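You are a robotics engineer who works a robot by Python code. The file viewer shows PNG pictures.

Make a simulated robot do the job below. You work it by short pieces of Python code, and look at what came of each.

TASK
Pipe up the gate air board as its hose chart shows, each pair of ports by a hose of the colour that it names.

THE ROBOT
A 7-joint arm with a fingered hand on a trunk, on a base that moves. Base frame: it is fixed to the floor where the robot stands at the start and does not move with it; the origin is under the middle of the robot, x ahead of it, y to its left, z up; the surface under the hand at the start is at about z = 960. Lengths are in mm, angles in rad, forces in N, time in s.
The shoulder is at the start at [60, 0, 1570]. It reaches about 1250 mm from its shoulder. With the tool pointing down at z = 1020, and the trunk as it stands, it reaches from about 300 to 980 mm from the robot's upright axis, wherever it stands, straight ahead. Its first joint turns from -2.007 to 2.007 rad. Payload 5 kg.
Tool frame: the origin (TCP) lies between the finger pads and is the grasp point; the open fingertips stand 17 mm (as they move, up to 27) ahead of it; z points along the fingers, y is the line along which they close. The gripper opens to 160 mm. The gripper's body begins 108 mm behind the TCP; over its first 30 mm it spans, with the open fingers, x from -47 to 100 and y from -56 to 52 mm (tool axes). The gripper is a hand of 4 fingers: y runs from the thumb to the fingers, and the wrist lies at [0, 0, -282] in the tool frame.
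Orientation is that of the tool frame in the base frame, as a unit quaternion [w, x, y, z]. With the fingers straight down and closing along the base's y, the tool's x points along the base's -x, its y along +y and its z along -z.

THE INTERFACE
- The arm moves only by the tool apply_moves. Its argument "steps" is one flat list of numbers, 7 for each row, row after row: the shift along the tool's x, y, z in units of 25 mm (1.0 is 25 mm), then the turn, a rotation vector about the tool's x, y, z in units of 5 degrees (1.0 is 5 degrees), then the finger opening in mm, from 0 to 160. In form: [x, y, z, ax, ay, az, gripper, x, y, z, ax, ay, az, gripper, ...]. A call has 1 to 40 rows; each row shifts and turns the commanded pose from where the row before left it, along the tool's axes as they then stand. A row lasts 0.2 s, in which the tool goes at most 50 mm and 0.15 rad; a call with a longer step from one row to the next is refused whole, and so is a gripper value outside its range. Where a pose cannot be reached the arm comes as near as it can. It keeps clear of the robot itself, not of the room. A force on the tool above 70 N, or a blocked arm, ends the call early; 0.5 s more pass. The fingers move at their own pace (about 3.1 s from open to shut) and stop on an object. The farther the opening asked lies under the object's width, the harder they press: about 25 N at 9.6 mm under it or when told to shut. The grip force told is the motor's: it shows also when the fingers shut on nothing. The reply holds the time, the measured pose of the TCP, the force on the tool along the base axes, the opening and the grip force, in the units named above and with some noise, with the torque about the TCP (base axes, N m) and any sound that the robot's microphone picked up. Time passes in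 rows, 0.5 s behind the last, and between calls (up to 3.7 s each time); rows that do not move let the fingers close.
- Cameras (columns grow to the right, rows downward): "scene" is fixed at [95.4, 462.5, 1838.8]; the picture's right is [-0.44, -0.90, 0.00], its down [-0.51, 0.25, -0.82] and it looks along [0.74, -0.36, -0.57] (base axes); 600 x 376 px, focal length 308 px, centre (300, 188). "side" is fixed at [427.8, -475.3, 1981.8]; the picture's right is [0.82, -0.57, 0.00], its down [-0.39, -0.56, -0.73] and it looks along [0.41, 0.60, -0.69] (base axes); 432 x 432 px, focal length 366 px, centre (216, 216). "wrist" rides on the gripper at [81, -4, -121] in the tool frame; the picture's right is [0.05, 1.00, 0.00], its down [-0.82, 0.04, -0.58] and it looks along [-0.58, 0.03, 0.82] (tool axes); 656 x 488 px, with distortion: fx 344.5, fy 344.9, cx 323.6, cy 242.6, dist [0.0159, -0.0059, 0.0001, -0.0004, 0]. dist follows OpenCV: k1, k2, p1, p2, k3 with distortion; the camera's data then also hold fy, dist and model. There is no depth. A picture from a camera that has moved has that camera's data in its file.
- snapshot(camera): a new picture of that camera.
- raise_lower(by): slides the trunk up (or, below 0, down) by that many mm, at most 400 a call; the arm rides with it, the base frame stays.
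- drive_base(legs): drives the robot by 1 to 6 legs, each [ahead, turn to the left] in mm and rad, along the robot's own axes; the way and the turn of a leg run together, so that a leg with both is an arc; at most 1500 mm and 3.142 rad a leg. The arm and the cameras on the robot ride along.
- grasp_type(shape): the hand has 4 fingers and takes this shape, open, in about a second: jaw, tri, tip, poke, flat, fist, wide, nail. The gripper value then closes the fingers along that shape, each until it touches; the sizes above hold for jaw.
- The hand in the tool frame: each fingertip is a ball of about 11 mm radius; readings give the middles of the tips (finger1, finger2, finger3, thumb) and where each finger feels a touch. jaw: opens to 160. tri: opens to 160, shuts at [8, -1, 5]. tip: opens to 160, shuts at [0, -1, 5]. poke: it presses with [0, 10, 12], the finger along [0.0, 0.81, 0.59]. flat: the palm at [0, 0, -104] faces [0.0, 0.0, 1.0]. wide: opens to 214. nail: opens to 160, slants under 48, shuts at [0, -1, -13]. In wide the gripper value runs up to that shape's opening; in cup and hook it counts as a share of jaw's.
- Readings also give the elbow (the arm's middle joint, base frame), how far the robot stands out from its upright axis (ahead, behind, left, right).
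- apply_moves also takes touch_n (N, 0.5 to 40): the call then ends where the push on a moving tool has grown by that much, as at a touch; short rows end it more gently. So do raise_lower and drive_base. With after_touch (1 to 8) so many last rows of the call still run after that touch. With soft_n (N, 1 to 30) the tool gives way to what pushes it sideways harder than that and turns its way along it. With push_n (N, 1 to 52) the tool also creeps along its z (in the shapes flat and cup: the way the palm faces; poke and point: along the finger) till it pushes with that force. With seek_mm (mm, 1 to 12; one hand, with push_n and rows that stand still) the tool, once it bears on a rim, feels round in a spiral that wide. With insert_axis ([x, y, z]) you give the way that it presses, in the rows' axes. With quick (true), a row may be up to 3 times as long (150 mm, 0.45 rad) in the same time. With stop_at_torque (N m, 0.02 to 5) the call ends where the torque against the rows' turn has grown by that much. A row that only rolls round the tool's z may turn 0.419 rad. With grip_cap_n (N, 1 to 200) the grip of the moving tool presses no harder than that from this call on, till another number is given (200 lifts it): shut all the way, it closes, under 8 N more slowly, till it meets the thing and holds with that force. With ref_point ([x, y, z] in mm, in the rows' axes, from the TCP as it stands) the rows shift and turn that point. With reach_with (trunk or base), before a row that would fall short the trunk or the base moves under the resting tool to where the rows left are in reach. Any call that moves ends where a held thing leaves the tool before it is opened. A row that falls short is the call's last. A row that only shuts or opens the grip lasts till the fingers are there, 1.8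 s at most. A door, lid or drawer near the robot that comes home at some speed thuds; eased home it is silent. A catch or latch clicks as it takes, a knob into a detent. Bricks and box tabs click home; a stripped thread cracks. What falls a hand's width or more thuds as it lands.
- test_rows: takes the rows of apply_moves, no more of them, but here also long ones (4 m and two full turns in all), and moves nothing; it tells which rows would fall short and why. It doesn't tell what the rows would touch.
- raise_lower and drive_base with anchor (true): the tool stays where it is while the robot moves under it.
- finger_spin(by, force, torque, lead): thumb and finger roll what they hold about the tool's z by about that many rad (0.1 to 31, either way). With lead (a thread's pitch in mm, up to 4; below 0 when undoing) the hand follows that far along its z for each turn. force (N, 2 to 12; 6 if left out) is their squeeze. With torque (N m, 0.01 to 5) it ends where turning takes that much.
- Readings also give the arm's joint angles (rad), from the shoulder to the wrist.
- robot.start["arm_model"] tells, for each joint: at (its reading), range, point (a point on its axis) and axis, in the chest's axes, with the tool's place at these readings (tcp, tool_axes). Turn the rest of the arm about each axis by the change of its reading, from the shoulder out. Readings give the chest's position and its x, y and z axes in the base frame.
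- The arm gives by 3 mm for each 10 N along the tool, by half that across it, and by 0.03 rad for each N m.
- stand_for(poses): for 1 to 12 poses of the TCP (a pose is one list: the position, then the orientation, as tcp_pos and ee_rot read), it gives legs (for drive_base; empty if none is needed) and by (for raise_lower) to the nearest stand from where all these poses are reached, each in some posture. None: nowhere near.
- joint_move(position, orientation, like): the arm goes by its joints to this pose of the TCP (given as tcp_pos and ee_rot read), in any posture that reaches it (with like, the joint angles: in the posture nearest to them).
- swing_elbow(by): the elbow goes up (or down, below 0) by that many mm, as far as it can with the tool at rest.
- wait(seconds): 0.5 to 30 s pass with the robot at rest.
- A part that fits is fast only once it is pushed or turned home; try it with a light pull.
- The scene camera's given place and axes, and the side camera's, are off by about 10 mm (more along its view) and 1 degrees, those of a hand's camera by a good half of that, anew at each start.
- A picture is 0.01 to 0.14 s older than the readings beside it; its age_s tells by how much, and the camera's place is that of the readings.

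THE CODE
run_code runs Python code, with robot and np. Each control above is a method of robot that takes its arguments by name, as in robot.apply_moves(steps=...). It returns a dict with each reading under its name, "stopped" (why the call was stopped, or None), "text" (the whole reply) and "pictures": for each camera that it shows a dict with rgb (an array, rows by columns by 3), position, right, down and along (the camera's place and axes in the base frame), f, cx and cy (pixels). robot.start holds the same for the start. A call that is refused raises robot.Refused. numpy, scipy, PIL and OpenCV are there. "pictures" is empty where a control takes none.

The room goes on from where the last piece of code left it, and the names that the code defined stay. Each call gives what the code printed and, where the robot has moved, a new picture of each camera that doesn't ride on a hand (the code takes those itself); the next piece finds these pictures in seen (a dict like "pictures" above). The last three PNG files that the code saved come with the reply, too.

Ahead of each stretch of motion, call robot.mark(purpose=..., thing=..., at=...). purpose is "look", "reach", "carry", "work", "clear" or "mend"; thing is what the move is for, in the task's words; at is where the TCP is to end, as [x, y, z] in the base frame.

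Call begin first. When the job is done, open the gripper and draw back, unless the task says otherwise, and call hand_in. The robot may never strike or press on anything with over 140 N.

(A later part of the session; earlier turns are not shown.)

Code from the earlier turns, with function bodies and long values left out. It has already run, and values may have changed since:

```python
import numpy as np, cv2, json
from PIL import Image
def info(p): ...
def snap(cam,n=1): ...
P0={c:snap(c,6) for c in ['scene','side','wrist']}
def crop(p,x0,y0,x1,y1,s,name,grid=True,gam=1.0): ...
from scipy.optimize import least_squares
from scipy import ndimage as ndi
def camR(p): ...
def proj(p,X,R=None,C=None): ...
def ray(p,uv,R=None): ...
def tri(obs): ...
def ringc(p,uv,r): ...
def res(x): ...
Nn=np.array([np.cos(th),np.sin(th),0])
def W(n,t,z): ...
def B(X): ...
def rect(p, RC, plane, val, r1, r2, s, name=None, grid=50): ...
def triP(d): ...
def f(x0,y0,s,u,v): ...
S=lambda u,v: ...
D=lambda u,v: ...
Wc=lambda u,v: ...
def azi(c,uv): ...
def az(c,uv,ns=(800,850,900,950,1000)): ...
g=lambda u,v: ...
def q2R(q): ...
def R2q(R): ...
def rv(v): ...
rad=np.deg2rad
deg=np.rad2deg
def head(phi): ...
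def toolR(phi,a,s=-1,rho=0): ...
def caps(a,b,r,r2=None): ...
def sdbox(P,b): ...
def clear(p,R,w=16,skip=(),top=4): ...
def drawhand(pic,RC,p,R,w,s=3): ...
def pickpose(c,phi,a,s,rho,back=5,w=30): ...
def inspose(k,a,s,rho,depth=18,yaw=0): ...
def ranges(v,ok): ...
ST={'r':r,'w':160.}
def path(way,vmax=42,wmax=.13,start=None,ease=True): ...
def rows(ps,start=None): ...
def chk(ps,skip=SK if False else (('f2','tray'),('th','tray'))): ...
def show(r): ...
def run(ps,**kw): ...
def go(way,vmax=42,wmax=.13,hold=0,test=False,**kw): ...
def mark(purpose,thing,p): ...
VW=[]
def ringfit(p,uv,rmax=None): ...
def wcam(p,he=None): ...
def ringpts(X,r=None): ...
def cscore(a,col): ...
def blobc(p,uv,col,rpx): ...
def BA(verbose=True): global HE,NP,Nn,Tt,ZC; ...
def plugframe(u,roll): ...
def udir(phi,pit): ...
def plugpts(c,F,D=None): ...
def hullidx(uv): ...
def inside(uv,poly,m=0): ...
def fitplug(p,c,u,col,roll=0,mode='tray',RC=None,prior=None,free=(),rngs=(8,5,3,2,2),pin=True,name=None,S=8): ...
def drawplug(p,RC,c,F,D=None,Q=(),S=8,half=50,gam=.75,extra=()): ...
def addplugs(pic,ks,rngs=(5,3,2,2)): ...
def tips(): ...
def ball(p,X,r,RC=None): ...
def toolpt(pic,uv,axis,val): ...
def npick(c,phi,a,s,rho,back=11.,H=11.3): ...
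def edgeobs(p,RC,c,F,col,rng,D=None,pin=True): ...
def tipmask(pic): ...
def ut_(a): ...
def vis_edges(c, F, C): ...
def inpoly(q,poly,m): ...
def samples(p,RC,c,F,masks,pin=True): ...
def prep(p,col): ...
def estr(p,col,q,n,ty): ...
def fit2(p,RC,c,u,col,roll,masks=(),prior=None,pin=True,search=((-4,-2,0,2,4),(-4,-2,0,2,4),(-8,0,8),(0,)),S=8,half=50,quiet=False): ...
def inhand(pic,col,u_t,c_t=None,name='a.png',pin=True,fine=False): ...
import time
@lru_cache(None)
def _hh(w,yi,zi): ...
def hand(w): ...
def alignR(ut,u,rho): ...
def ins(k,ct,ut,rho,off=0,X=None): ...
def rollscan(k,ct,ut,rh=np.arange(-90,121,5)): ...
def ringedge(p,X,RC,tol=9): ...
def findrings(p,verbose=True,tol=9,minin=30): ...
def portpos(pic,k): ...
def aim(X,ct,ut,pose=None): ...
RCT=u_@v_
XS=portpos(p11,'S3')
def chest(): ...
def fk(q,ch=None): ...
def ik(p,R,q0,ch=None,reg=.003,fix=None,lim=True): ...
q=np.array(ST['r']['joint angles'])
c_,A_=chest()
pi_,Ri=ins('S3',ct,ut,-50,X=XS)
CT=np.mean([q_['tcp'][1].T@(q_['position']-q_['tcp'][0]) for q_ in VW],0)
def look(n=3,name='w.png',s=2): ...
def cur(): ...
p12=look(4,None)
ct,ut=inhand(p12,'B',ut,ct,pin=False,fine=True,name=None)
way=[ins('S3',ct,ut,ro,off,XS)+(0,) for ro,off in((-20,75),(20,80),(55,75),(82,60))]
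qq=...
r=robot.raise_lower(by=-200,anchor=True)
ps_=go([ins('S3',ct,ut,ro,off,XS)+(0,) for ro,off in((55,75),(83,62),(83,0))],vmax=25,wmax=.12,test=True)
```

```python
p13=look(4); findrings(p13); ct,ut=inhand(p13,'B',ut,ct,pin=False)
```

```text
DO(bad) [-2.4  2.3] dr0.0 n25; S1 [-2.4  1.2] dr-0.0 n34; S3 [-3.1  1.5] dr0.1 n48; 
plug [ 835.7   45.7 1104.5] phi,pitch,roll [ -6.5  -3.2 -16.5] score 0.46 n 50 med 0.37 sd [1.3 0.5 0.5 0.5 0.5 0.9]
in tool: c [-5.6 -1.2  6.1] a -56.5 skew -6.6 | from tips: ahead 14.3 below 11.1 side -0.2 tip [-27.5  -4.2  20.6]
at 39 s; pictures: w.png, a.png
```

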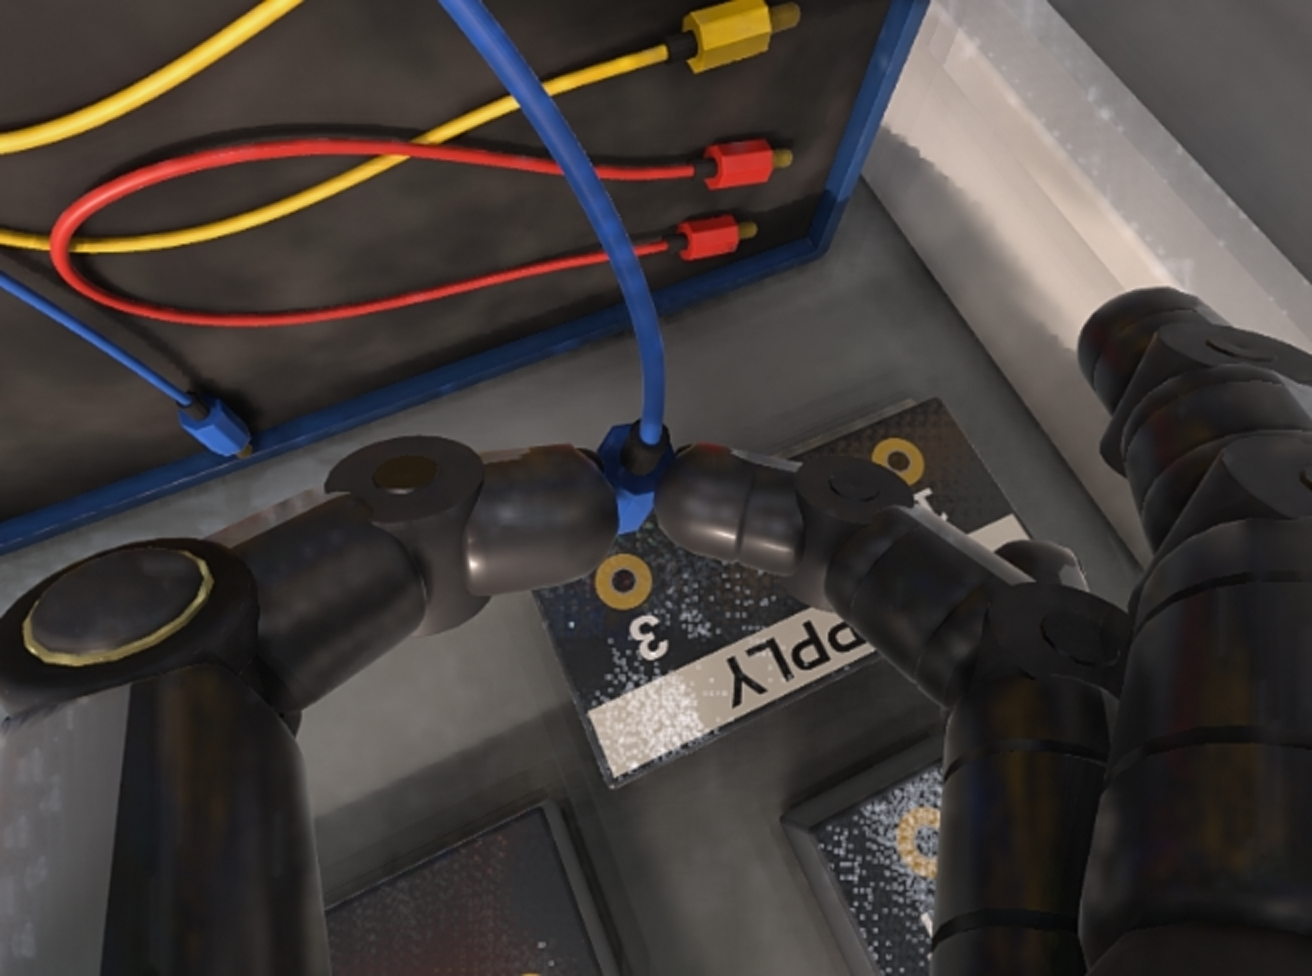

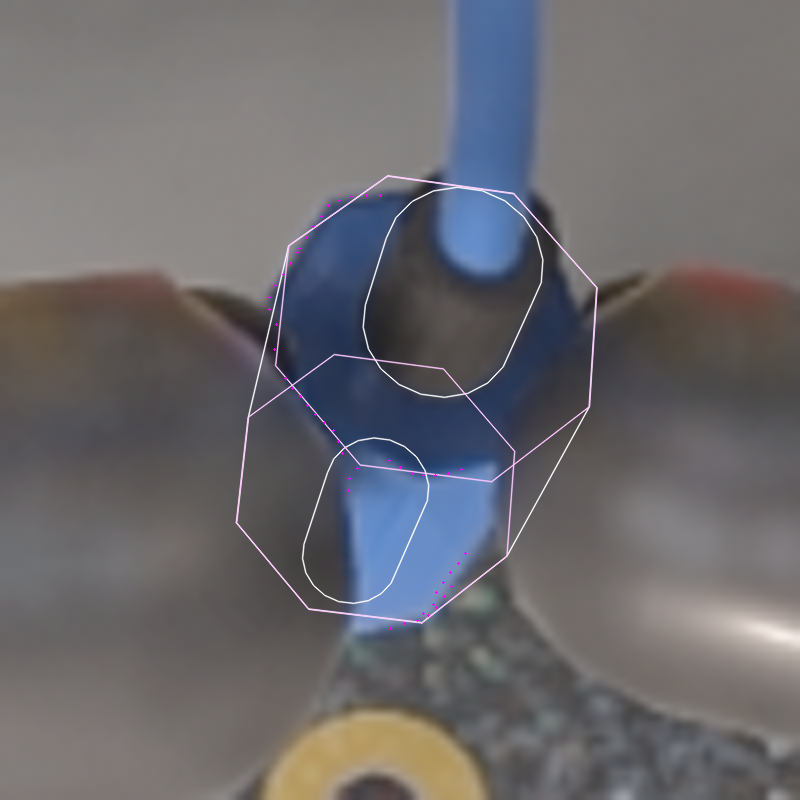

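```python
def fit2(p,RC,c,u,col,roll,masks=(),prior=None,pin=True,search=((-4,-2,0,2,4),(-4,-2,0,2,4),(-8,0,8),(0,),(0,)),S=8,half=50,quiet=False,keep=5):
    ub=B(u); x0=np.r_[c,deg(np.arctan2(ub[1],ub[0])),deg(np.arcsin(ub[2])),roll]
    un=lambda x:(x[:3],plugframe(udir(x[3],x[4]),rad(x[5])))
    def score(x,rg=0):
        I,J,K,ty,q,n=samples(p,RC,*un(x),masks,pin)
        if len(I)<8: return 0
        s=np.arange(-rg,rg+.1,.5); e=estr(p,col,q[:,None]+n[:,None]*s[None,:,None],n[:,None],ty[:,None]).max(1)
        return (np.tanh(e/8)*np.where(ty==2,.6,1)).sum()/(len(I)+25)
    prior=prior or (lambda x:np.r_[(x[:3]-x0[:3])/4,(x[3:5]-x0[3:5])/12,(x[5]-x0[5])/30])
    def refine(x,rngs):
        for rg in rngs:
            I,J,K,ty,q,n=samples(p,RC,*un(x),masks,pin); s=np.arange(-rg-.25,rg+.3,.25)
            if len(I)<8: return x,None,q
            e=estr(p,col,q[:,None]+n[:,None]*s[None,:,None],n[:,None],ty[:,None]); e=ndi.gaussian_filter1d(e,1,axis=1); ii=e.argmax(1); em=e.max(1)
            ok=(ii>0)&(ii<len(s)-1)&(em>2.5); i2=np.clip(ii,1,len(s)-2); ar=np.arange(len(I)); den=e[ar,i2-1]-2*e[ar,i2]+e[ar,i2+1]
            off=s[i2]+.125*(e[ar,i2-1]-e[ar,i2+1])/np.minimum(den,-1e-6); Q=(q+n*off[:,None])[ok]; I,J,K,n=I[ok],J[ok],K[ok],n[ok]; wt=np.tanh(em[ok]/8)
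            if len(I)<8: return x,None,Q
            def res(x):
                b,pn,_=plugpts(*un(x)); uv=proj(p,np.vstack([b,pn]),*RC)
                return np.r_[((uv[I]*(1-K)+uv[J]*K-Q)*n).sum(1)/.4*wt,prior(x)*1.5]
            so=least_squares(res,x,loss='soft_l1',max_nfev=12); x=so.x
        return x,so,Q
    import itertools
    cand=[]; s2=list(search)+[(0,)]*(5-len(search)); grid=list(itertools.product(*s2))
    if len(grid)>900: grid=[grid[i] for i in np.random.default_rng(0).choice(len(grid),900,replace=False)]
    for a,b,pi,ya,ro in grid:
        x=x0.copy(); x[:3]+=RC[0][:,0]*a+RC[0][:,1]*b; x[4]+=pi; x[3]+=ya; x[5]+=ro; cand.append((score(x,2),x))
    cand.sort(key=lambda t:-t[0]); out=[]
    for _,x in cand[:keep]:
        x,so,Q=refine(x,(3,2.5,2,1.5,1.5,1.25)); out.append((score(x) if so is not None else 0,x,so,Q))
    sc_,x,so,Q=max(out,key=lambda t:t[0]); c,F=un(x); ST['score']=sc_
    if not quiet and so is not None: print('plug',B(c).round(1),'phi,pitch,roll',x[3:].round(1),'score',round(sc_,2),'n',len(Q),'med',np.median(np.abs(so.fun[:len(Q)])*.4).round(2),'sd',np.sqrt(np.diag(np.linalg.pinv(so.jac.T@so.jac))).round(1))
    return c,F,drawplug(p,RC,c,F,None,Q,S,half,.6)
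def inhand(pic,col,u_t,c_t=None,name='a.png',pin=True,fine=False):
    p,R=pic['tcp']; t=np.array(pic.get('tips',ST['r']['fingertips'])); g=(t[1]+t[3])/2; u_t=np.array(u_t,float)
    up=np.array([0,0,-1.])+u_t*u_t[2]; up/=np.linalg.norm(up)
    if c_t is None: c_t=g+u_t*11-up*11.3
    u=R@u_t; F0=plugframe(u,0); y=R[:,1]; ro=deg(np.arctan2(y@F0[:,2],y@F0[:,1])); ro=(ro+22.5)%45-22.5
    kw=dict(search=((-.7,0,.7),(-1,0,1),(-3,0,3),(-3,0,3),(-15,0,15))) if fine else dict(search=((-1.5,0,1.5),(-4,-2,0,2,4),(-10,-5,0,5,10),(-10,-5,0,5,10),(-15,0,15)),keep=8)
    c,F,im=fit2(pic,wcam(pic),p+R@c_t,u,col,ro,tipmask(pic),pin=pin,**kw)
    if name: Image.fromarray(im).save(name)
    ct=R.T@(c-p); ut=R.T@F[:,0]; up=np.array([0,0,-1.])+ut*ut[2]; up/=np.linalg.norm(up); rl=deg(np.arctan2(y@F[:,2],y@F[:,1]))
    print('in tool: c',ct.round(1),'a',deg(np.arctan2(ut[0],ut[2])).round(1),'skew',deg(np.arcsin(ut[1])).round(1),'roll',((rl+22.5)%45-22.5).round(1),'| from tips: ahead',((ct-g)@ut).round(1),'below',(-(ct-g)@up).round(1),'side',(ct-g)[1].round(1),'tip',(ct+ut*26.4).round(1))
    return ct,ut
ct,ut=inhand(p13,'B',ut,ct,pin=False,name='b.png')
ps_=path([ins('S3',ct,ut,ro,off,XS)+(0,) for ro,off in((55,72),(83,60))],vmax=25,wmax=.12); print(chk(ps_))
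run(ps_,grip_cap_n=13)
p14=look(4); findrings(p14); ct,ut=inhand(p14,'B',ut,ct,pin=False)
XS2=portpos(p14,'S3'); aim(XS2,ct,ut)
```

```text
plug [ 840.1   45.3 1103.1] phi,pitch,roll [-10.7  -2.3 -18.1] score 0.47 n 45 med 0.33 sd [0.9 0.4 0.3 0.6 0.4 0.8]
in tool: c [-8.8 -2.1  9.4] a -59.2 skew -10.1 roll -1.2 | from tips: ahead 18.1 below 13.1 side -1.1 tip [-31.1  -6.8  22.7]
[(62.1, 'f3', 'SUP', 0), (65.0, 'f3', 'DOWN', 9), (76.9, 'nails', 'SUP', 9)]
t 41.6 stop None ntz [ 845.2   42.7 1103.9] F [-0.1 -0.4  0.2] M [0.02, 0.02, 0.01] w 2.8 gf 12.7 q [0.862, 1.824, 1.335, 1.662, -0.084, 0.429, -2.094]
    fingertips: [[30.1, 94.2, 5.0], [-0.5, 11.6, -11.9], [-30.5, 94.4, 5.6], [-0.2, -19.5, -10.8]] | touch: [-, [1.4, 4.0, -1.6], -, [1.4, -11.2, 1.5]] | joints allow a turn about the tool's z of: [5.934, 0.0]
DI [1.6 0.6] dr0.1 n48; S1 [-0.3  0. ] dr0.0 n48; S3 [-0.8  0.6] dr0.2 n36; X [0.2 2.4] dr0.4 n48; 
plug [ 842.1   40.  1102.3] phi,pitch,roll [ 12.4  12.5 -14. ] score 0.52 n 43 med 0.34 sd [0.5 0.4 0.1 0.3 0.7 1.6]
in tool: c [ 0.2 -2.5 -2.2] a -50.2 skew 5.2 roll -0.5 | from tips: ahead 5.6 below 7.3 side 1.4 tip [-20.   -0.1  14.7]
port S3 [ 927.    45.3 1104.3] shift [-1.  -0.9 -0.4] ['DI', 'S1', 'S3', 'X']
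pin tip - port (n,t,z) [-59.7   0.3   3.7] yaw,pitch 12.4 12.5
at 42 s; pictures: scene, side, b.png, w.png, a.png
```

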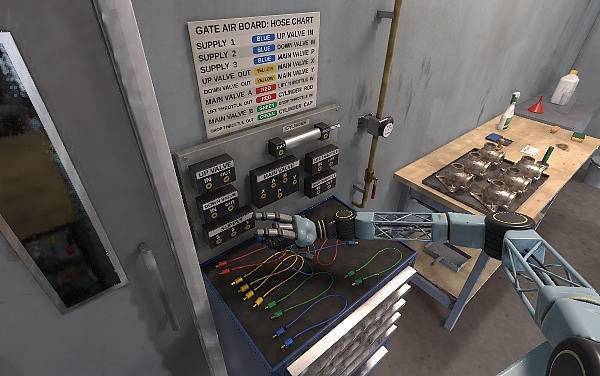

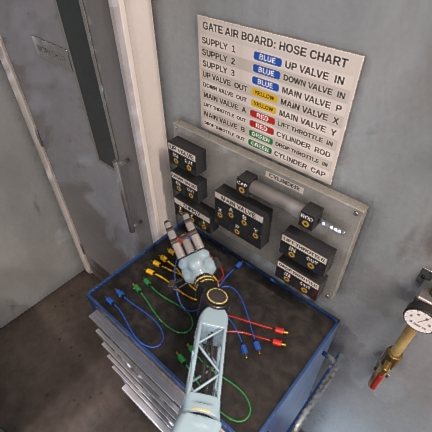

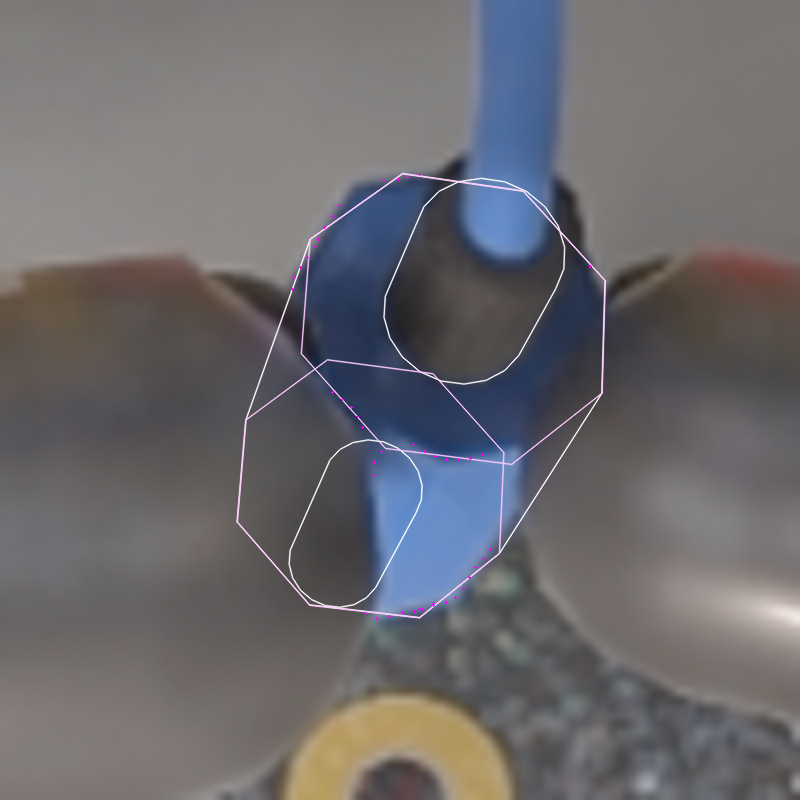

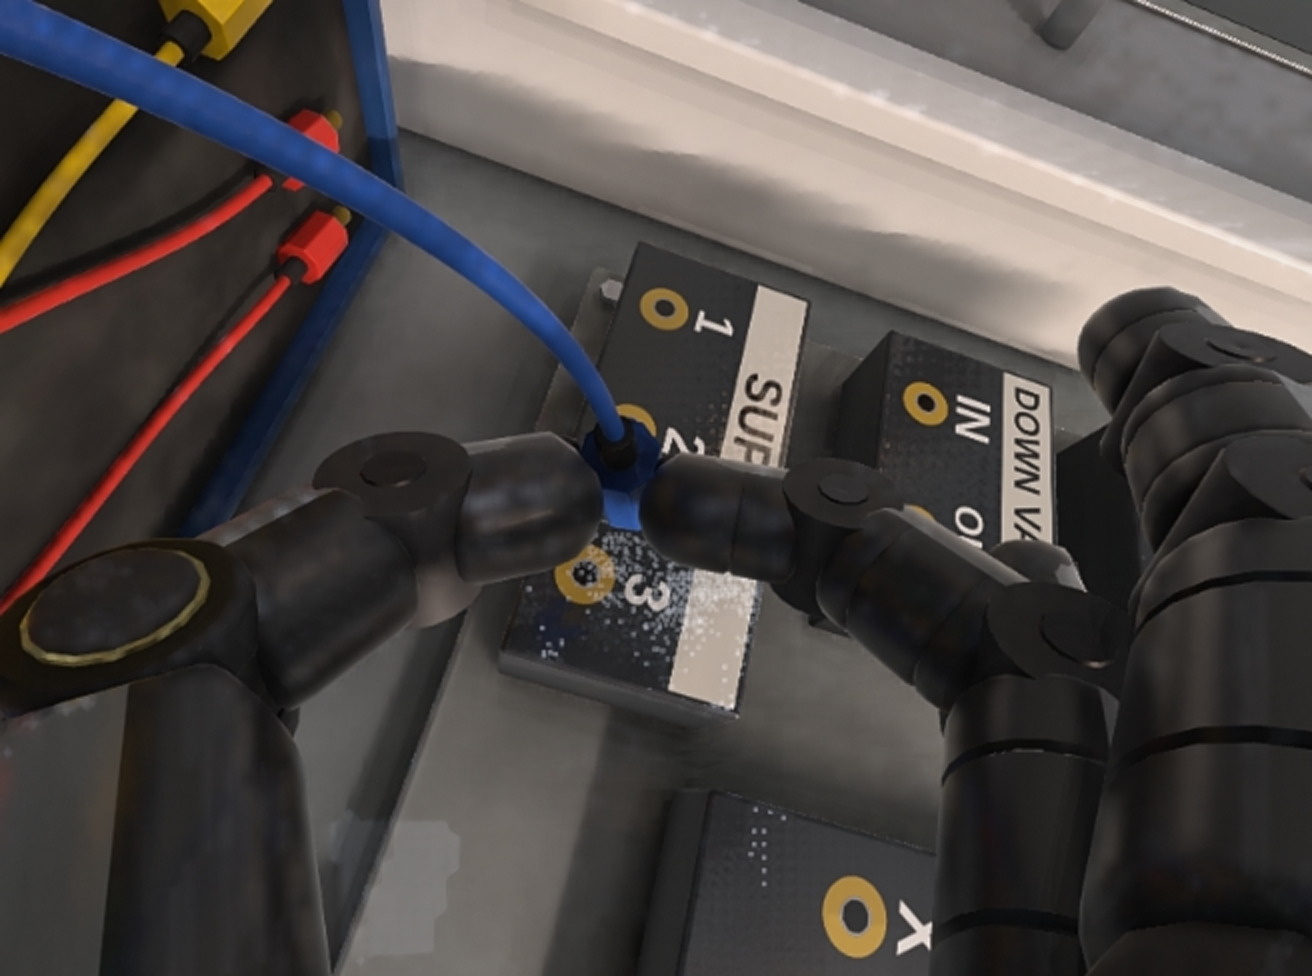

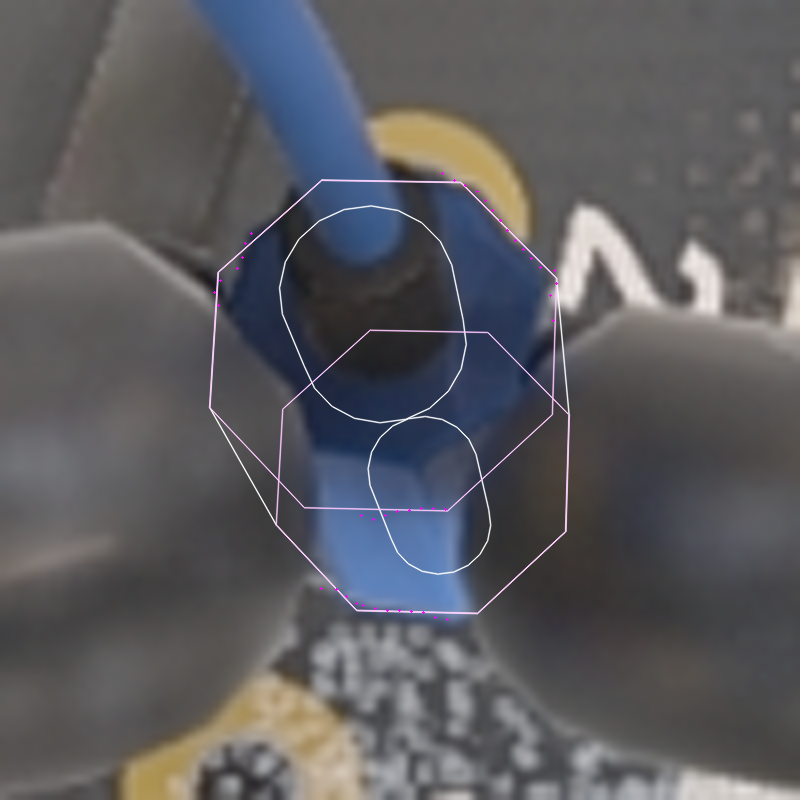

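```python
def prep(p,col):
    key='prep2'+col
    if key not in p:
        a=55*np.log(p['rgb'].astype(np.float32)+12); R_,G_,B_=a[...,0],a[...,1],a[...,2]
        sc={'R':R_-(G_+B_)/2-4,'G':(G_-(R_+B_)/2)*1.5,'B':B_-R_,'Y':(R_+G_)/2-B_-4}[col]; br=R_*.6+G_*.4-B_-3
        p[key]=np.array([[ndi.gaussian_filter(x,.7,order=o) for o in((0,1),(1,0))] for x in [R_,G_,B_,sc,br]]),ndi.gaussian_filter(sc,.7),ndi.gaussian_filter(br,.7)
    return p[key]
def samples(p,RC,c,F,masks,pin=True):
    b,pn,cl=plugpts(c,F); uv=proj(p,np.vstack([b,pn,cl,cl[20:]-F[:,0]*5]),*RC); uc=uv[76:]; L=[]; rear=(RC[1]-c)@F[:,0]<-12
    E=[(a,b_,0 if s else 2) for a,b_,s in vis_edges(c,F,RC[1])]
    if pin: h=hullidx(uv[16:76])+16; E+=[(a,b_,1) for a,b_ in zip(h,np.roll(h,-1))]
    if rear: h=hullidx(uv[76:116])+76; E+=[(a,b_,3) for a,b_ in zip(h,np.roll(h,-1)) if min(a,b_)<96]
    for a,b_,ty in E:
        ln=np.hypot(*(uv[b_]-uv[a])); m=int(round(ln/1.5)) if ty in(0,2) else int(np.ceil(ln/1.5-.3))
        L+=[(a,b_,(k+.5)/m,ty) for k in range(m)]
    L=np.array(L); I=L[:,0].astype(int);J=L[:,1].astype(int);K=L[:,2:3];ty=L[:,3].astype(int)
    q=uv[I]*(1-K)+uv[J]*K; ok=(q>4).all(1)&(q[:,0]<p['rgb'].shape[1]-5)&(q[:,1]<p['rgb'].shape[0]-5)
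    if (RC[1]-c)@F[:,0]<0: ok&=~(inpoly(q,uc,1.5)&(ty!=3))
    else: ok&=~((ty!=1)&inpoly(q,uv[16:76],1.5))
    ok&=~((ty==1)&inpoly(q,uv[:16],2)); ok&=(ty!=3)|inpoly(q,uv[:8],-2.)
    for m in masks: ok&=~inpoly(q,m,1.)
    d=uv[J]-uv[I]; n=np.c_[d[:,1],-d[:,0]]/(np.linalg.norm(d,axis=1)[:,None]+1e-9)
    cen=np.array([uv[:16].mean(0),uv[16:76].mean(0),uv[:16].mean(0),uv[76:116].mean(0)])[ty]; n*=np.where(((q-cen)*n).sum(1)<0,-1,1)[:,None]; n[ty==3]*=-1
    return I[ok],J[ok],K[ok],ty[ok],q[ok],n[ok]
def estr(p,col,q,n,ty):
    Gd,sc,br=prep(p,col); sh=q.shape[:-1]; x=q[...,0].ravel();y=q[...,1].ravel(); nx=np.broadcast_to(n[...,0],sh).ravel();ny=np.broadcast_to(n[...,1],sh).ravel(); t=np.broadcast_to(ty,sh).ravel()
    mc=lambda A,y,x:ndi.map_coordinates(A,[y,x],order=1,mode='nearest')
    g=np.array([mc(Gd[k,0],y,x)*nx+mc(Gd[k,1],y,x)*ny for k in range(5)]); mag=np.sqrt((g[:3]**2).mean(0))
    sin=mc(sc,y-2*ny,x-2*nx); sout=mc(sc,y+2*ny,x+2*nx); bin_=mc(br,y-2*ny,x-2*nx); th=10
    s=np.where((t==0)|(t==3),(np.clip(-g[3],0,None)*.9+.25*mag)*(sin>th)*(sin>sout+4),np.where(t==1,(np.clip(-g[4],0,None)*.9+.25*mag)*(bin_>th),1.3*mag*(np.minimum(sin,sout)>th)))
    return s.reshape(sh)
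def fit3(p,RC,x0,sig,col,masks=(),pin=True,prior=None,S=8,half=50,n0=500,quiet=False):
    x0=np.array(x0,float); sig=np.array(sig,float); rng=np.random.default_rng(1)
    un=lambda x:(x[:3],plugframe(udir(x[3],x[4]),rad(x[5])))
    prior=prior or (lambda x:(x-x0)/sig)
    def score(x,rg=0):
        I,J,K,ty,q,n=samples(p,RC,*un(x),masks,pin)
        if len(I)<8: return 0
        s=np.arange(-rg,rg+.1,.5); e=estr(p,col,q[:,None]+n[:,None]*s[None,:,None],n[:,None],ty[:,None]).max(1)
        return (np.tanh(e/6)*np.where(ty==2,.7,1)).sum()/(len(I)+25)-.004*(prior(x)**2).sum()
    def refine(x,rngs):
        so=None
        for rg in rngs:
            I,J,K,ty,q,n=samples(p,RC,*un(x),masks,pin); s=np.arange(-rg-.25,rg+.3,.25)
            if len(I)<8: return x,None,q
            e=estr(p,col,q[:,None]+n[:,None]*s[None,:,None],n[:,None],ty[:,None]); e=ndi.gaussian_filter1d(e,1,axis=1); ii=e.argmax(1); em=e.max(1)
            ok=(ii>0)&(ii<len(s)-1)&(em>1.5); i2=np.clip(ii,1,len(s)-2); ar=np.arange(len(I)); den=e[ar,i2-1]-2*e[ar,i2]+e[ar,i2+1]
            off=s[i2]+.125*(e[ar,i2-1]-e[ar,i2+1])/np.minimum(den,-1e-6); Q=(q+n*off[:,None])[ok]; I,J,K,n=I[ok],J[ok],K[ok],n[ok]; wt=np.tanh(em[ok]/6)
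            if len(I)<8: return x,None,Q
            def res(d):
                y=x+d; uv=proj(p,np.vstack(plugpts(*un(y))),*RC)
                return np.r_[((uv[I]*(1-K)+uv[J]*K-Q)*n).sum(1)/.4*wt,prior(y)*1.5]
            # linearise once, then solve robustly
            r0=res(np.zeros(6)); Jm=np.array([(res(np.eye(6)[i]*.05)-r0)/.05 for i in range(6)]).T; d=np.zeros(6)
            for _ in range(8):
                r_=r0+Jm@d; w=1/np.sqrt(1+r_**2); w[len(I):]=1; Hh=Jm.T@(Jm*w[:,None]); d=-np.linalg.solve(Hh,Jm.T@(w*r0))
            x=x+d; so=(np.median(np.abs(r_[:len(I)]))*.4,np.sqrt(np.diag(np.linalg.inv(Hh))))
        return x,so,Q
    X=x0+rng.normal(size=(n0,6))*sig*.8; X[0]=x0; sc=np.array([score(x,2.5) for x in X]); out=[]
    for i in np.argsort(-sc)[:30]:
        x,so,Q=refine(X[i],(4,3,2.5,2)); out.append((score(x,.5) if so else 0,x))
    out.sort(key=lambda t:-t[0]); fin=[]
    for _,x in out[:5]:
        x,so,Q=refine(x,(2,1.5,1.5,1.25)); fin.append((score(x) if so else 0,x,so,Q))
    sc_,x,so,Q=max(fin,key=lambda t:t[0]); c,F=un(x); ST['score']=sc_
    if not quiet and so: print('plug',B(c).round(1),'phi,pitch,roll',x[3:].round(1),'score',round(sc_,2),'n',len(Q),'med',so[0].round(2),'sd',so[1].round(1))
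    return c,F,drawplug(p,RC,c,F,None,Q,S,half,.6)
def inhand(pic,col,u_t,ahead=12.,name='a.png',pin=True,sa=3.):
    p,R=pic['tcp']; t=np.array(pic.get('tips',ST['r']['fingertips'])); g=(t[1]+t[3])/2; u_t=np.array(u_t,float)
    def rel(ct,ut):
        up=np.array([0,0,-1.])+ut*ut[2]; up/=np.linalg.norm(up); return np.array([(ct-g)@ut,-(ct-g)@up,(ct-g)@np.cross(up,ut)*np.sign(np.cross(up,ut)[1])])
    up=np.array([0,0,-1.])+u_t*u_t[2]; up/=np.linalg.norm(up); c_t=g+u_t*ahead-up*11.3
    u=R@u_t; F0=plugframe(u,0); y=R[:,1]; ro=deg(np.arctan2(y@F0[:,2],y@F0[:,1])); ro=(ro+22.5)%45-22.5; ub=B(u)
    x0=np.r_[p+R@c_t,deg(np.arctan2(ub[1],ub[0])),deg(np.arcsin(ub[2])),ro]
    prior=lambda x:np.r_[(rel(R.T@(x[:3]-p),R.T@udir(x[3],x[4]))-[ahead,11.3,0])/[sa,1.5,1.2],(x[3:]-x0[3:])/[9,9,25]]
    c,F,im=fit3(pic,wcam(pic),x0,[1.5,1.5,1.5,6,6,12],col,tipmask(pic),pin,prior)
    if name: Image.fromarray(im).save(name)
    ct=R.T@(c-p); ut=R.T@F[:,0]; rl=deg(np.arctan2(y@F[:,2],y@F[:,1]))
    print('in tool: c',ct.round(1),'a',deg(np.arctan2(ut[0],ut[2])).round(1),'skew',deg(np.arcsin(ut[1])).round(1),'roll',((rl+22.5)%45-22.5).round(1),'| ahead,below,side',rel(ct,ut).round(1),'tip',(ct+ut*26.4).round(1))
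    return ct,ut
def tipmask(pic):
    p,R=pic['tcp']; t=np.array(pic.get('tips',ST['r']['fingertips'])); out=[]
    for k,s in((1,1),(3,-1)):
        X=p+R@t[k]; out.append(np.vstack([ball(pic,X,11.2),ball(pic,X+R@np.array([0,s*25,-10]),12),ball(pic,X+R@np.array([0,-s*5,11.5]),2.)]))
    return out
t0=time.time()
inhand(p12,'B',ut_(-56),14.5,'c.png',False); inhand(p13,'B',ut_(-56),14.5,'b.png',False); ct,ut=inhand(p14,'B',ut_(-56),14.5,pin=False); print(time.time()-t0)
```

```text
plug [ 856.6   45.7 1101.4] phi,pitch,roll [ 2.4  1.2 -7.8] score 0.66 n 97 med 0.22 sd [0.4 0.1 0.1 0.3 0.2 0.7]
in tool: c [-6.9 -2.8  6.8] a -56.7 skew 0.1 roll 2.0 | ahead,below,side [16.  12.   0.2] tip [-29.   -2.8  21.3]
plug [ 837.9   45.1 1104. ] phi,pitch,roll [-10.7  -2.1 -20.4] score 0.64 n 83 med 0.25 sd [0.5 0.2 0.2 0.4 0.2 0.7]
in tool: c [-7.4 -1.9  7.5] a -59.4 skew -10.0 roll 1.1 | ahead,below,side [16.  12.2  0.6] tip [-29.8  -6.5  20.7]
plug [ 853.3   45.6 1103.4] phi,pitch,roll [ 4.9 17.4 -4.9] score 0.63 n 101 med 0.3 sd [0.3 0.3 0.1 0.2 0.3 0.6]
in tool: c [-7.  -2.1  8.1] a -58.5 skew 8.2 roll -8.6 | ahead,below,side [15.9 13.1  0.7] tip [-29.3   1.6  21.8]
16.46989917755127
at 42 s; pictures: c.png, b.png, a.png
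```

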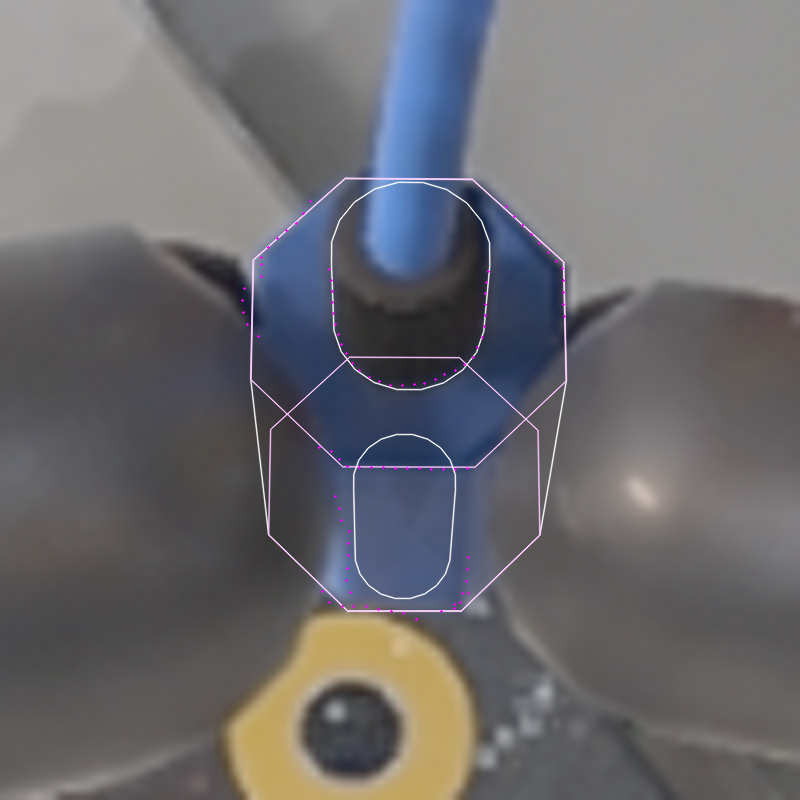

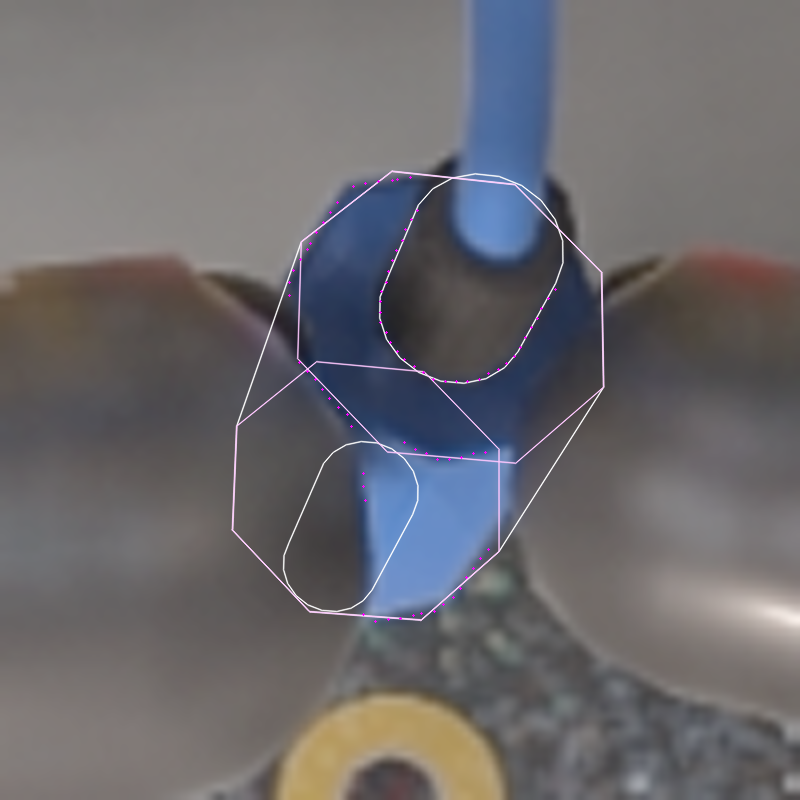

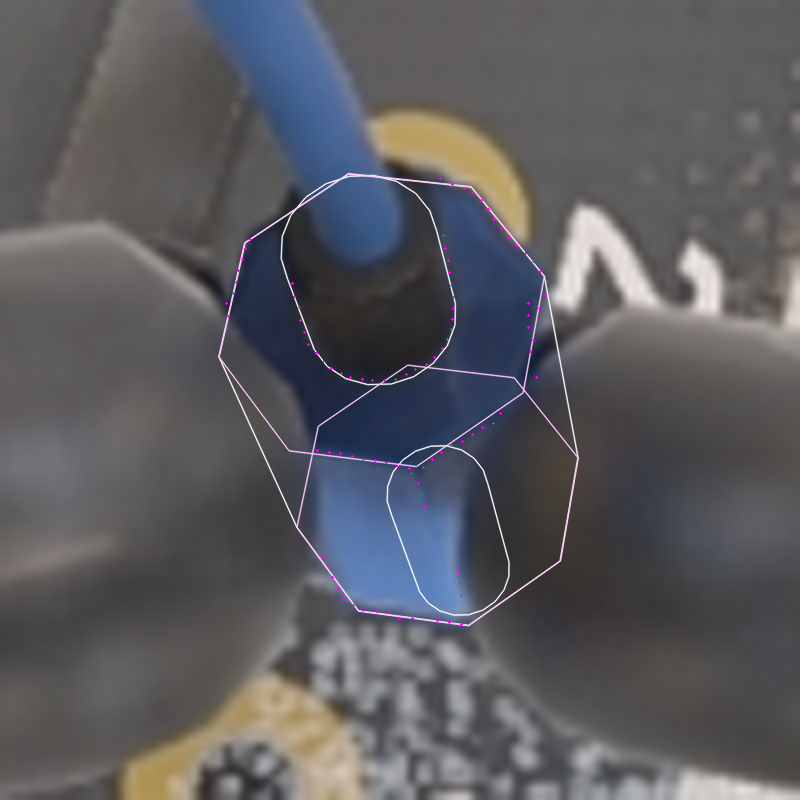

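```python
ct1=ct-ut*1.0
rollscan('S3',ct1,ut,np.arange(76,96,2))
XS=(XS+XS2)/2
ps_=path([ins('S3',ct1,ut,84,36,XS)+(0,)],vmax=12,wmax=.08); print(chk(ps_)); print(robot.test_rows(steps=rows(path([ins('S3',ct1,ut,84,36,XS)+(0,),ins('S3',ct1,ut,84,-3,XS)+(0,)],vmax=12,wmax=.08)))['text'])
```

```text
S3 76:-1(f3-MAIN) 78:-3(f3-MAIN) 80:-4(f3-MAIN) 82:-6(f3-MAIN) 84:-8(f3-MAIN) 86:-9(f3-MAIN) 88:-10(f3-MAIN) 90:-12(f3-MAIN) 92:-12(f3-MAIN) 94:-14(f3-MAIN)
[(23.1, 'f3', 'MAIN', 5), (27.5, 'f3', 'DOWN', 5), (28.7, 'f3', 'SUP', 5), (74.8, 'nails', 'SUP', 0)]
every row is in reach
fingertips at the last pose, as now bent (base frame): [[859.0, 279.0, 1205.0], [872.0, 249.0, 1121.0], [916.0, 260.0, 1198.0], [868.0, 248.0, 1091.0]]
at 42 s; pictures: scene, side
```

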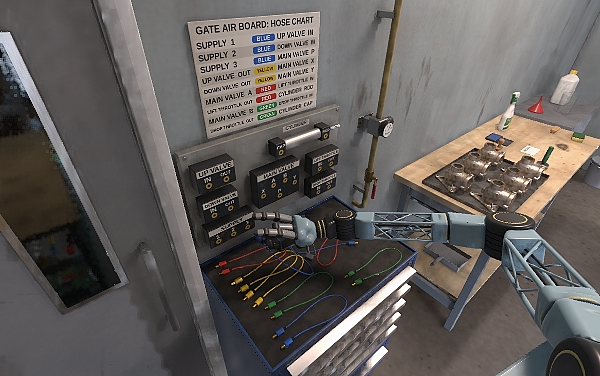

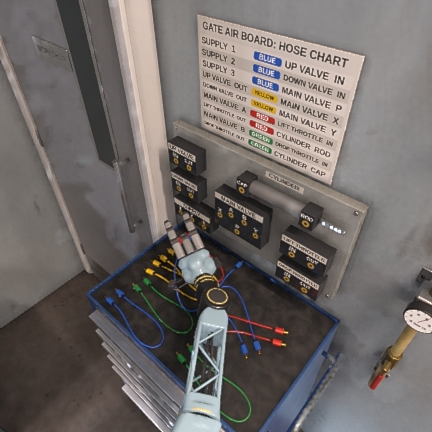

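```python
rollscan('S3',ct1,ut,np.arange(62,80,2))
for sk in(4,0):
    u2=ut.copy(); u2[1]=0; u2/=np.linalg.norm(u2); u2=u2*np.cos(rad(sk))+np.array([0,np.sin(rad(sk)),0]); rollscan('S3',ct1,u2,np.arange(70,90,2))
P_,R_=ins('S3',ct1,ut,74,0,XS); print(B(hand(10)['f3'][::3,:3]@R_.T+P_).round(0))
```

```text
S3 62:-9(f3-DOWN) 64:-8(f3-DOWN) 66:-6(f3-DOWN) 68:-7(f3-DOWN) 70:-4(f3-DOWN) 72:-0(f3-DOWN) 74:0(f3-MAIN) 76:-1(f3-MAIN) 78:-3(f3-MAIN)
S3 70:-9(f3-DOWN) 72:-6(f3-DOWN) 74:-2(f3-DOWN) 76:2(f3-DOWN) 78:5 80:3(f3-MAIN) 82:2(f3-MAIN) 84:-0(f3-MAIN) 86:-2(f3-MAIN) 88:-4(f3-MAIN)
S3 70:-8(f3-DOWN) 72:-6(f3-DOWN) 74:-6(f3-DOWN) 76:-3(f3-DOWN) 78:1(f3-DOWN) 80:4 82:8 84:7 86:5 88:4
[[ 948.   48. 1199.]
 [ 933.   25. 1204.]
 [ 925.   13. 1200.]
 [ 914.   -5. 1194.]
 [ 906.  -16. 1189.]
 [ 896.  -33. 1180.]
 [ 885.  -50. 1172.]
 [ 949.   63. 1207.]]
at 42 s; pictures: none, as the robot has not moved
```

```python
def unskew(u,sk):
    u2=u.copy(); u2[1]=0; u2/=np.linalg.norm(u2); return u2*np.cos(rad(sk))+np.array([0,np.sin(rad(sk)),0])
def tippose(X,ct,ut,u2,rho,gap):
    R=alignR(u2,Nn,rho); return X-Nn*gap-R@(ct+ut*26.4),R
P_,R_=tippose(XS,ct1,ut,unskew(ut,6),77,14)
go([(P_,R_,0)],vmax=12,wmax=.08)
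p15=look(4); findrings(p15); ct,ut=inhand(p15,'B',ut,15.5,pin=False)
XS2=portpos(p15,'S3'); aim(XS,ct,ut); aim(XS2,ct,ut)
```

```text
t 43.2 stop None ntz [ 879.3   45.7 1107.6] F [-0.7 -1.3  0. ] M [-0.03, -0.01, 0.04] w 3.6 gf 12.9 q [0.782, 1.696, 1.278, 1.614, 0.04, 0.372, -1.85]
    fingertips: [[30.1, 94.2, 5.0], [0.0, 13.0, -9.3], [-30.5, 94.4, 5.6], [0.6, -17.7, -15.7]] | touch: [-, [1.6, 7.3, 0.9], -, [2.2, -7.7, -1.3]] | joints allow a turn about the tool's z of: [5.585, -1.047]
DI [0.1 1.9] dr0.1 n48; DO [-1.8  1.5] dr0.1 n44; S1 [-1.5  1.7] dr-0.0 n48; S2 [-1.8  1.5] dr-0.0 n46; S3(bad) [-2.5  2.5] dr-0.5 n22; 
plug [ 889.9   46.3 1102.4] phi,pitch,roll [ -2.1 -12.8 -23.7] score 0.49 n 97 med 0.31 sd [0.4 0.3 0.1 0.3 0.3 0.7]
in tool: c [-7.  -2.4  8.6] a -58.0 skew -7.2 roll 13.8 | ahead,below,side [17.3 14.2  1.1] tip [-29.3  -5.7  22.5]
port S3 [ 928.   45. 1104.] shift [ 0.  -1.2 -0.7] ['DI', 'DO', 'S1', 'S2']
pin tip - port (n,t,z) [-11.6  -0.3  -8. ] yaw,pitch -2.1 -12.8
pin tip - port (n,t,z) [-12.3   0.4  -7.4] yaw,pitch -2.1 -12.8
at 43 s; pictures: scene, side, w.png, a.png
```

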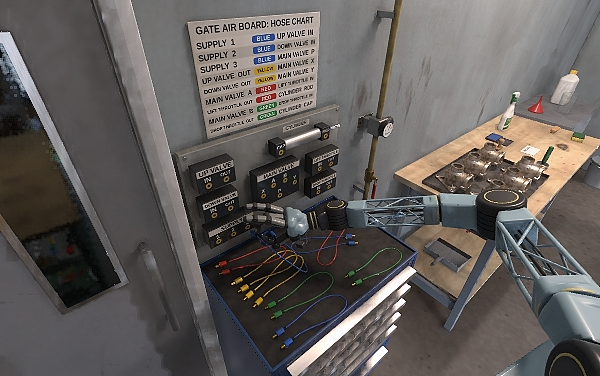

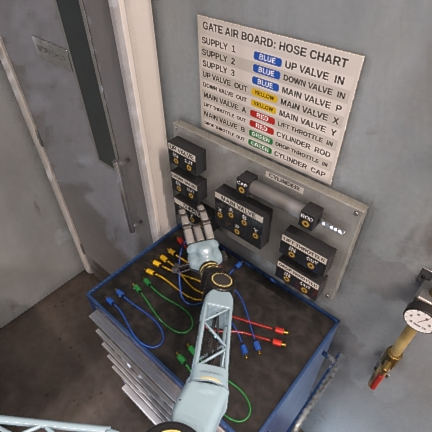

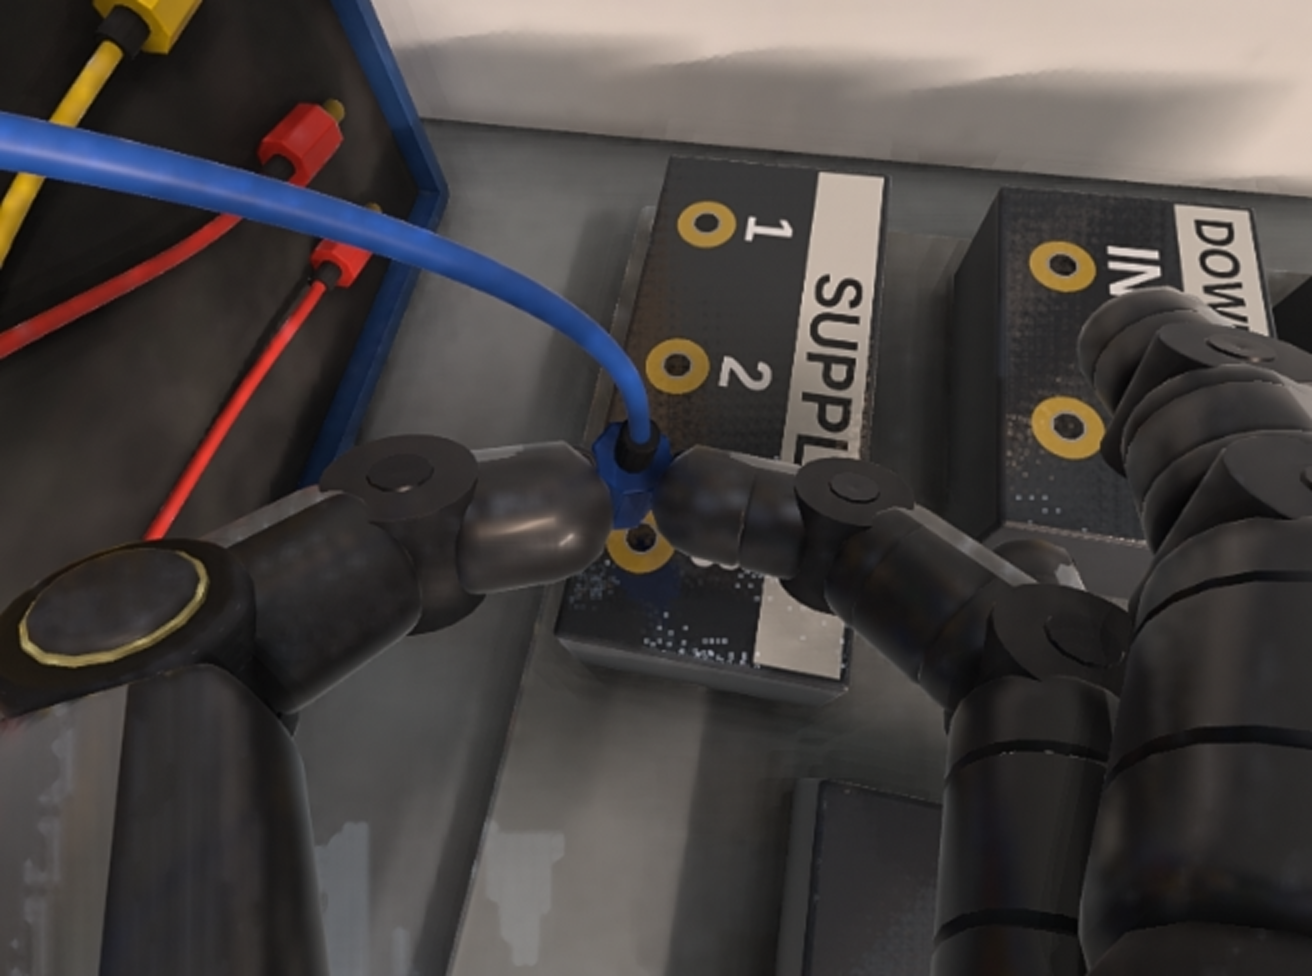

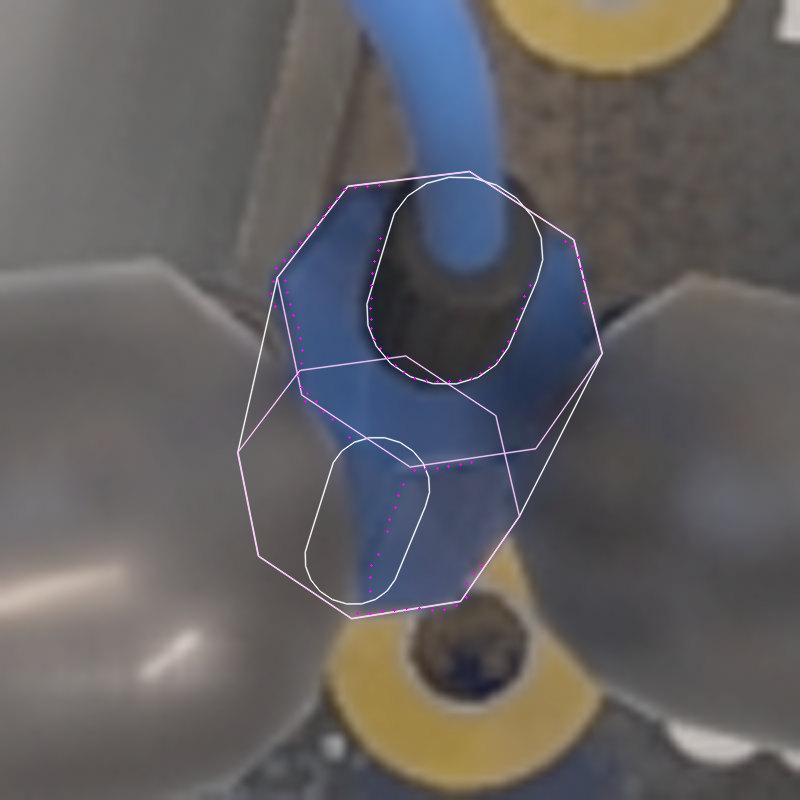

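```python
XS=(XS+XS2)/2
p,R=cur(); ct1=ct-ut*1.0; tip=p+R@(ct1+ut*26.4)
go([(p+XS-Nn*4-tip,R,0)],vmax=4)
p16=look(4,None); findrings(p16); ct,ut=inhand(p16,'B',ut,15.5,pin=False)
XS2=portpos(p16,'S3'); aim(XS2,ct,ut)
```

```text
t 44.6 stop None ntz [ 888.8   43.5 1114.6] F [-1.6 -0.4  0.2] M [0.02, -0.01, 0.01] w 4.2 gf 12.9 q [0.768, 1.686, 1.283, 1.595, 0.044, 0.386, -1.841]
    fingertips: [[30.1, 94.2, 5.0], [-0.1, 13.4, -11.0], [-30.5, 94.4, 5.6], [0.0, -18.3, -14.2]] | touch: [-, [1.7, 6.1, -1.3], -, [1.7, -10.5, -1.3]] | joints allow a turn about the tool's z of: [5.585, -1.222]
DI [1.9 2.8] dr0.2 n48; DO [0.2 3.1] dr0.3 n48; S1 [-1.2  2.3] dr0.1 n48; S2 [-1.6  2.7] dr0.2 n46; 
plug [ 896.6   44.8 1110.8] phi,pitch,roll [ -0.3  -7.7 -13. ] score 0.59 n 117 med 0.29 sd [0.3 0.2 0.1 0.2 0.2 0.4]
in tool: c [-6.8 -2.4  8.4] a -57.2 skew -1.9 roll 3.3 | ahead,below,side [17.1 14.   0.4] tip [-29.   -3.2  22.7]
port S3 [ 927.4   43.9 1104.5] shift [-0.5 -2.3 -0.2] ['DI', 'DO', 'S1', 'S2']
pin tip - port (n,t,z) [-4.6  0.8  2.8] yaw,pitch -0.3 -7.7
at 45 s; pictures: scene, side, a.png
```

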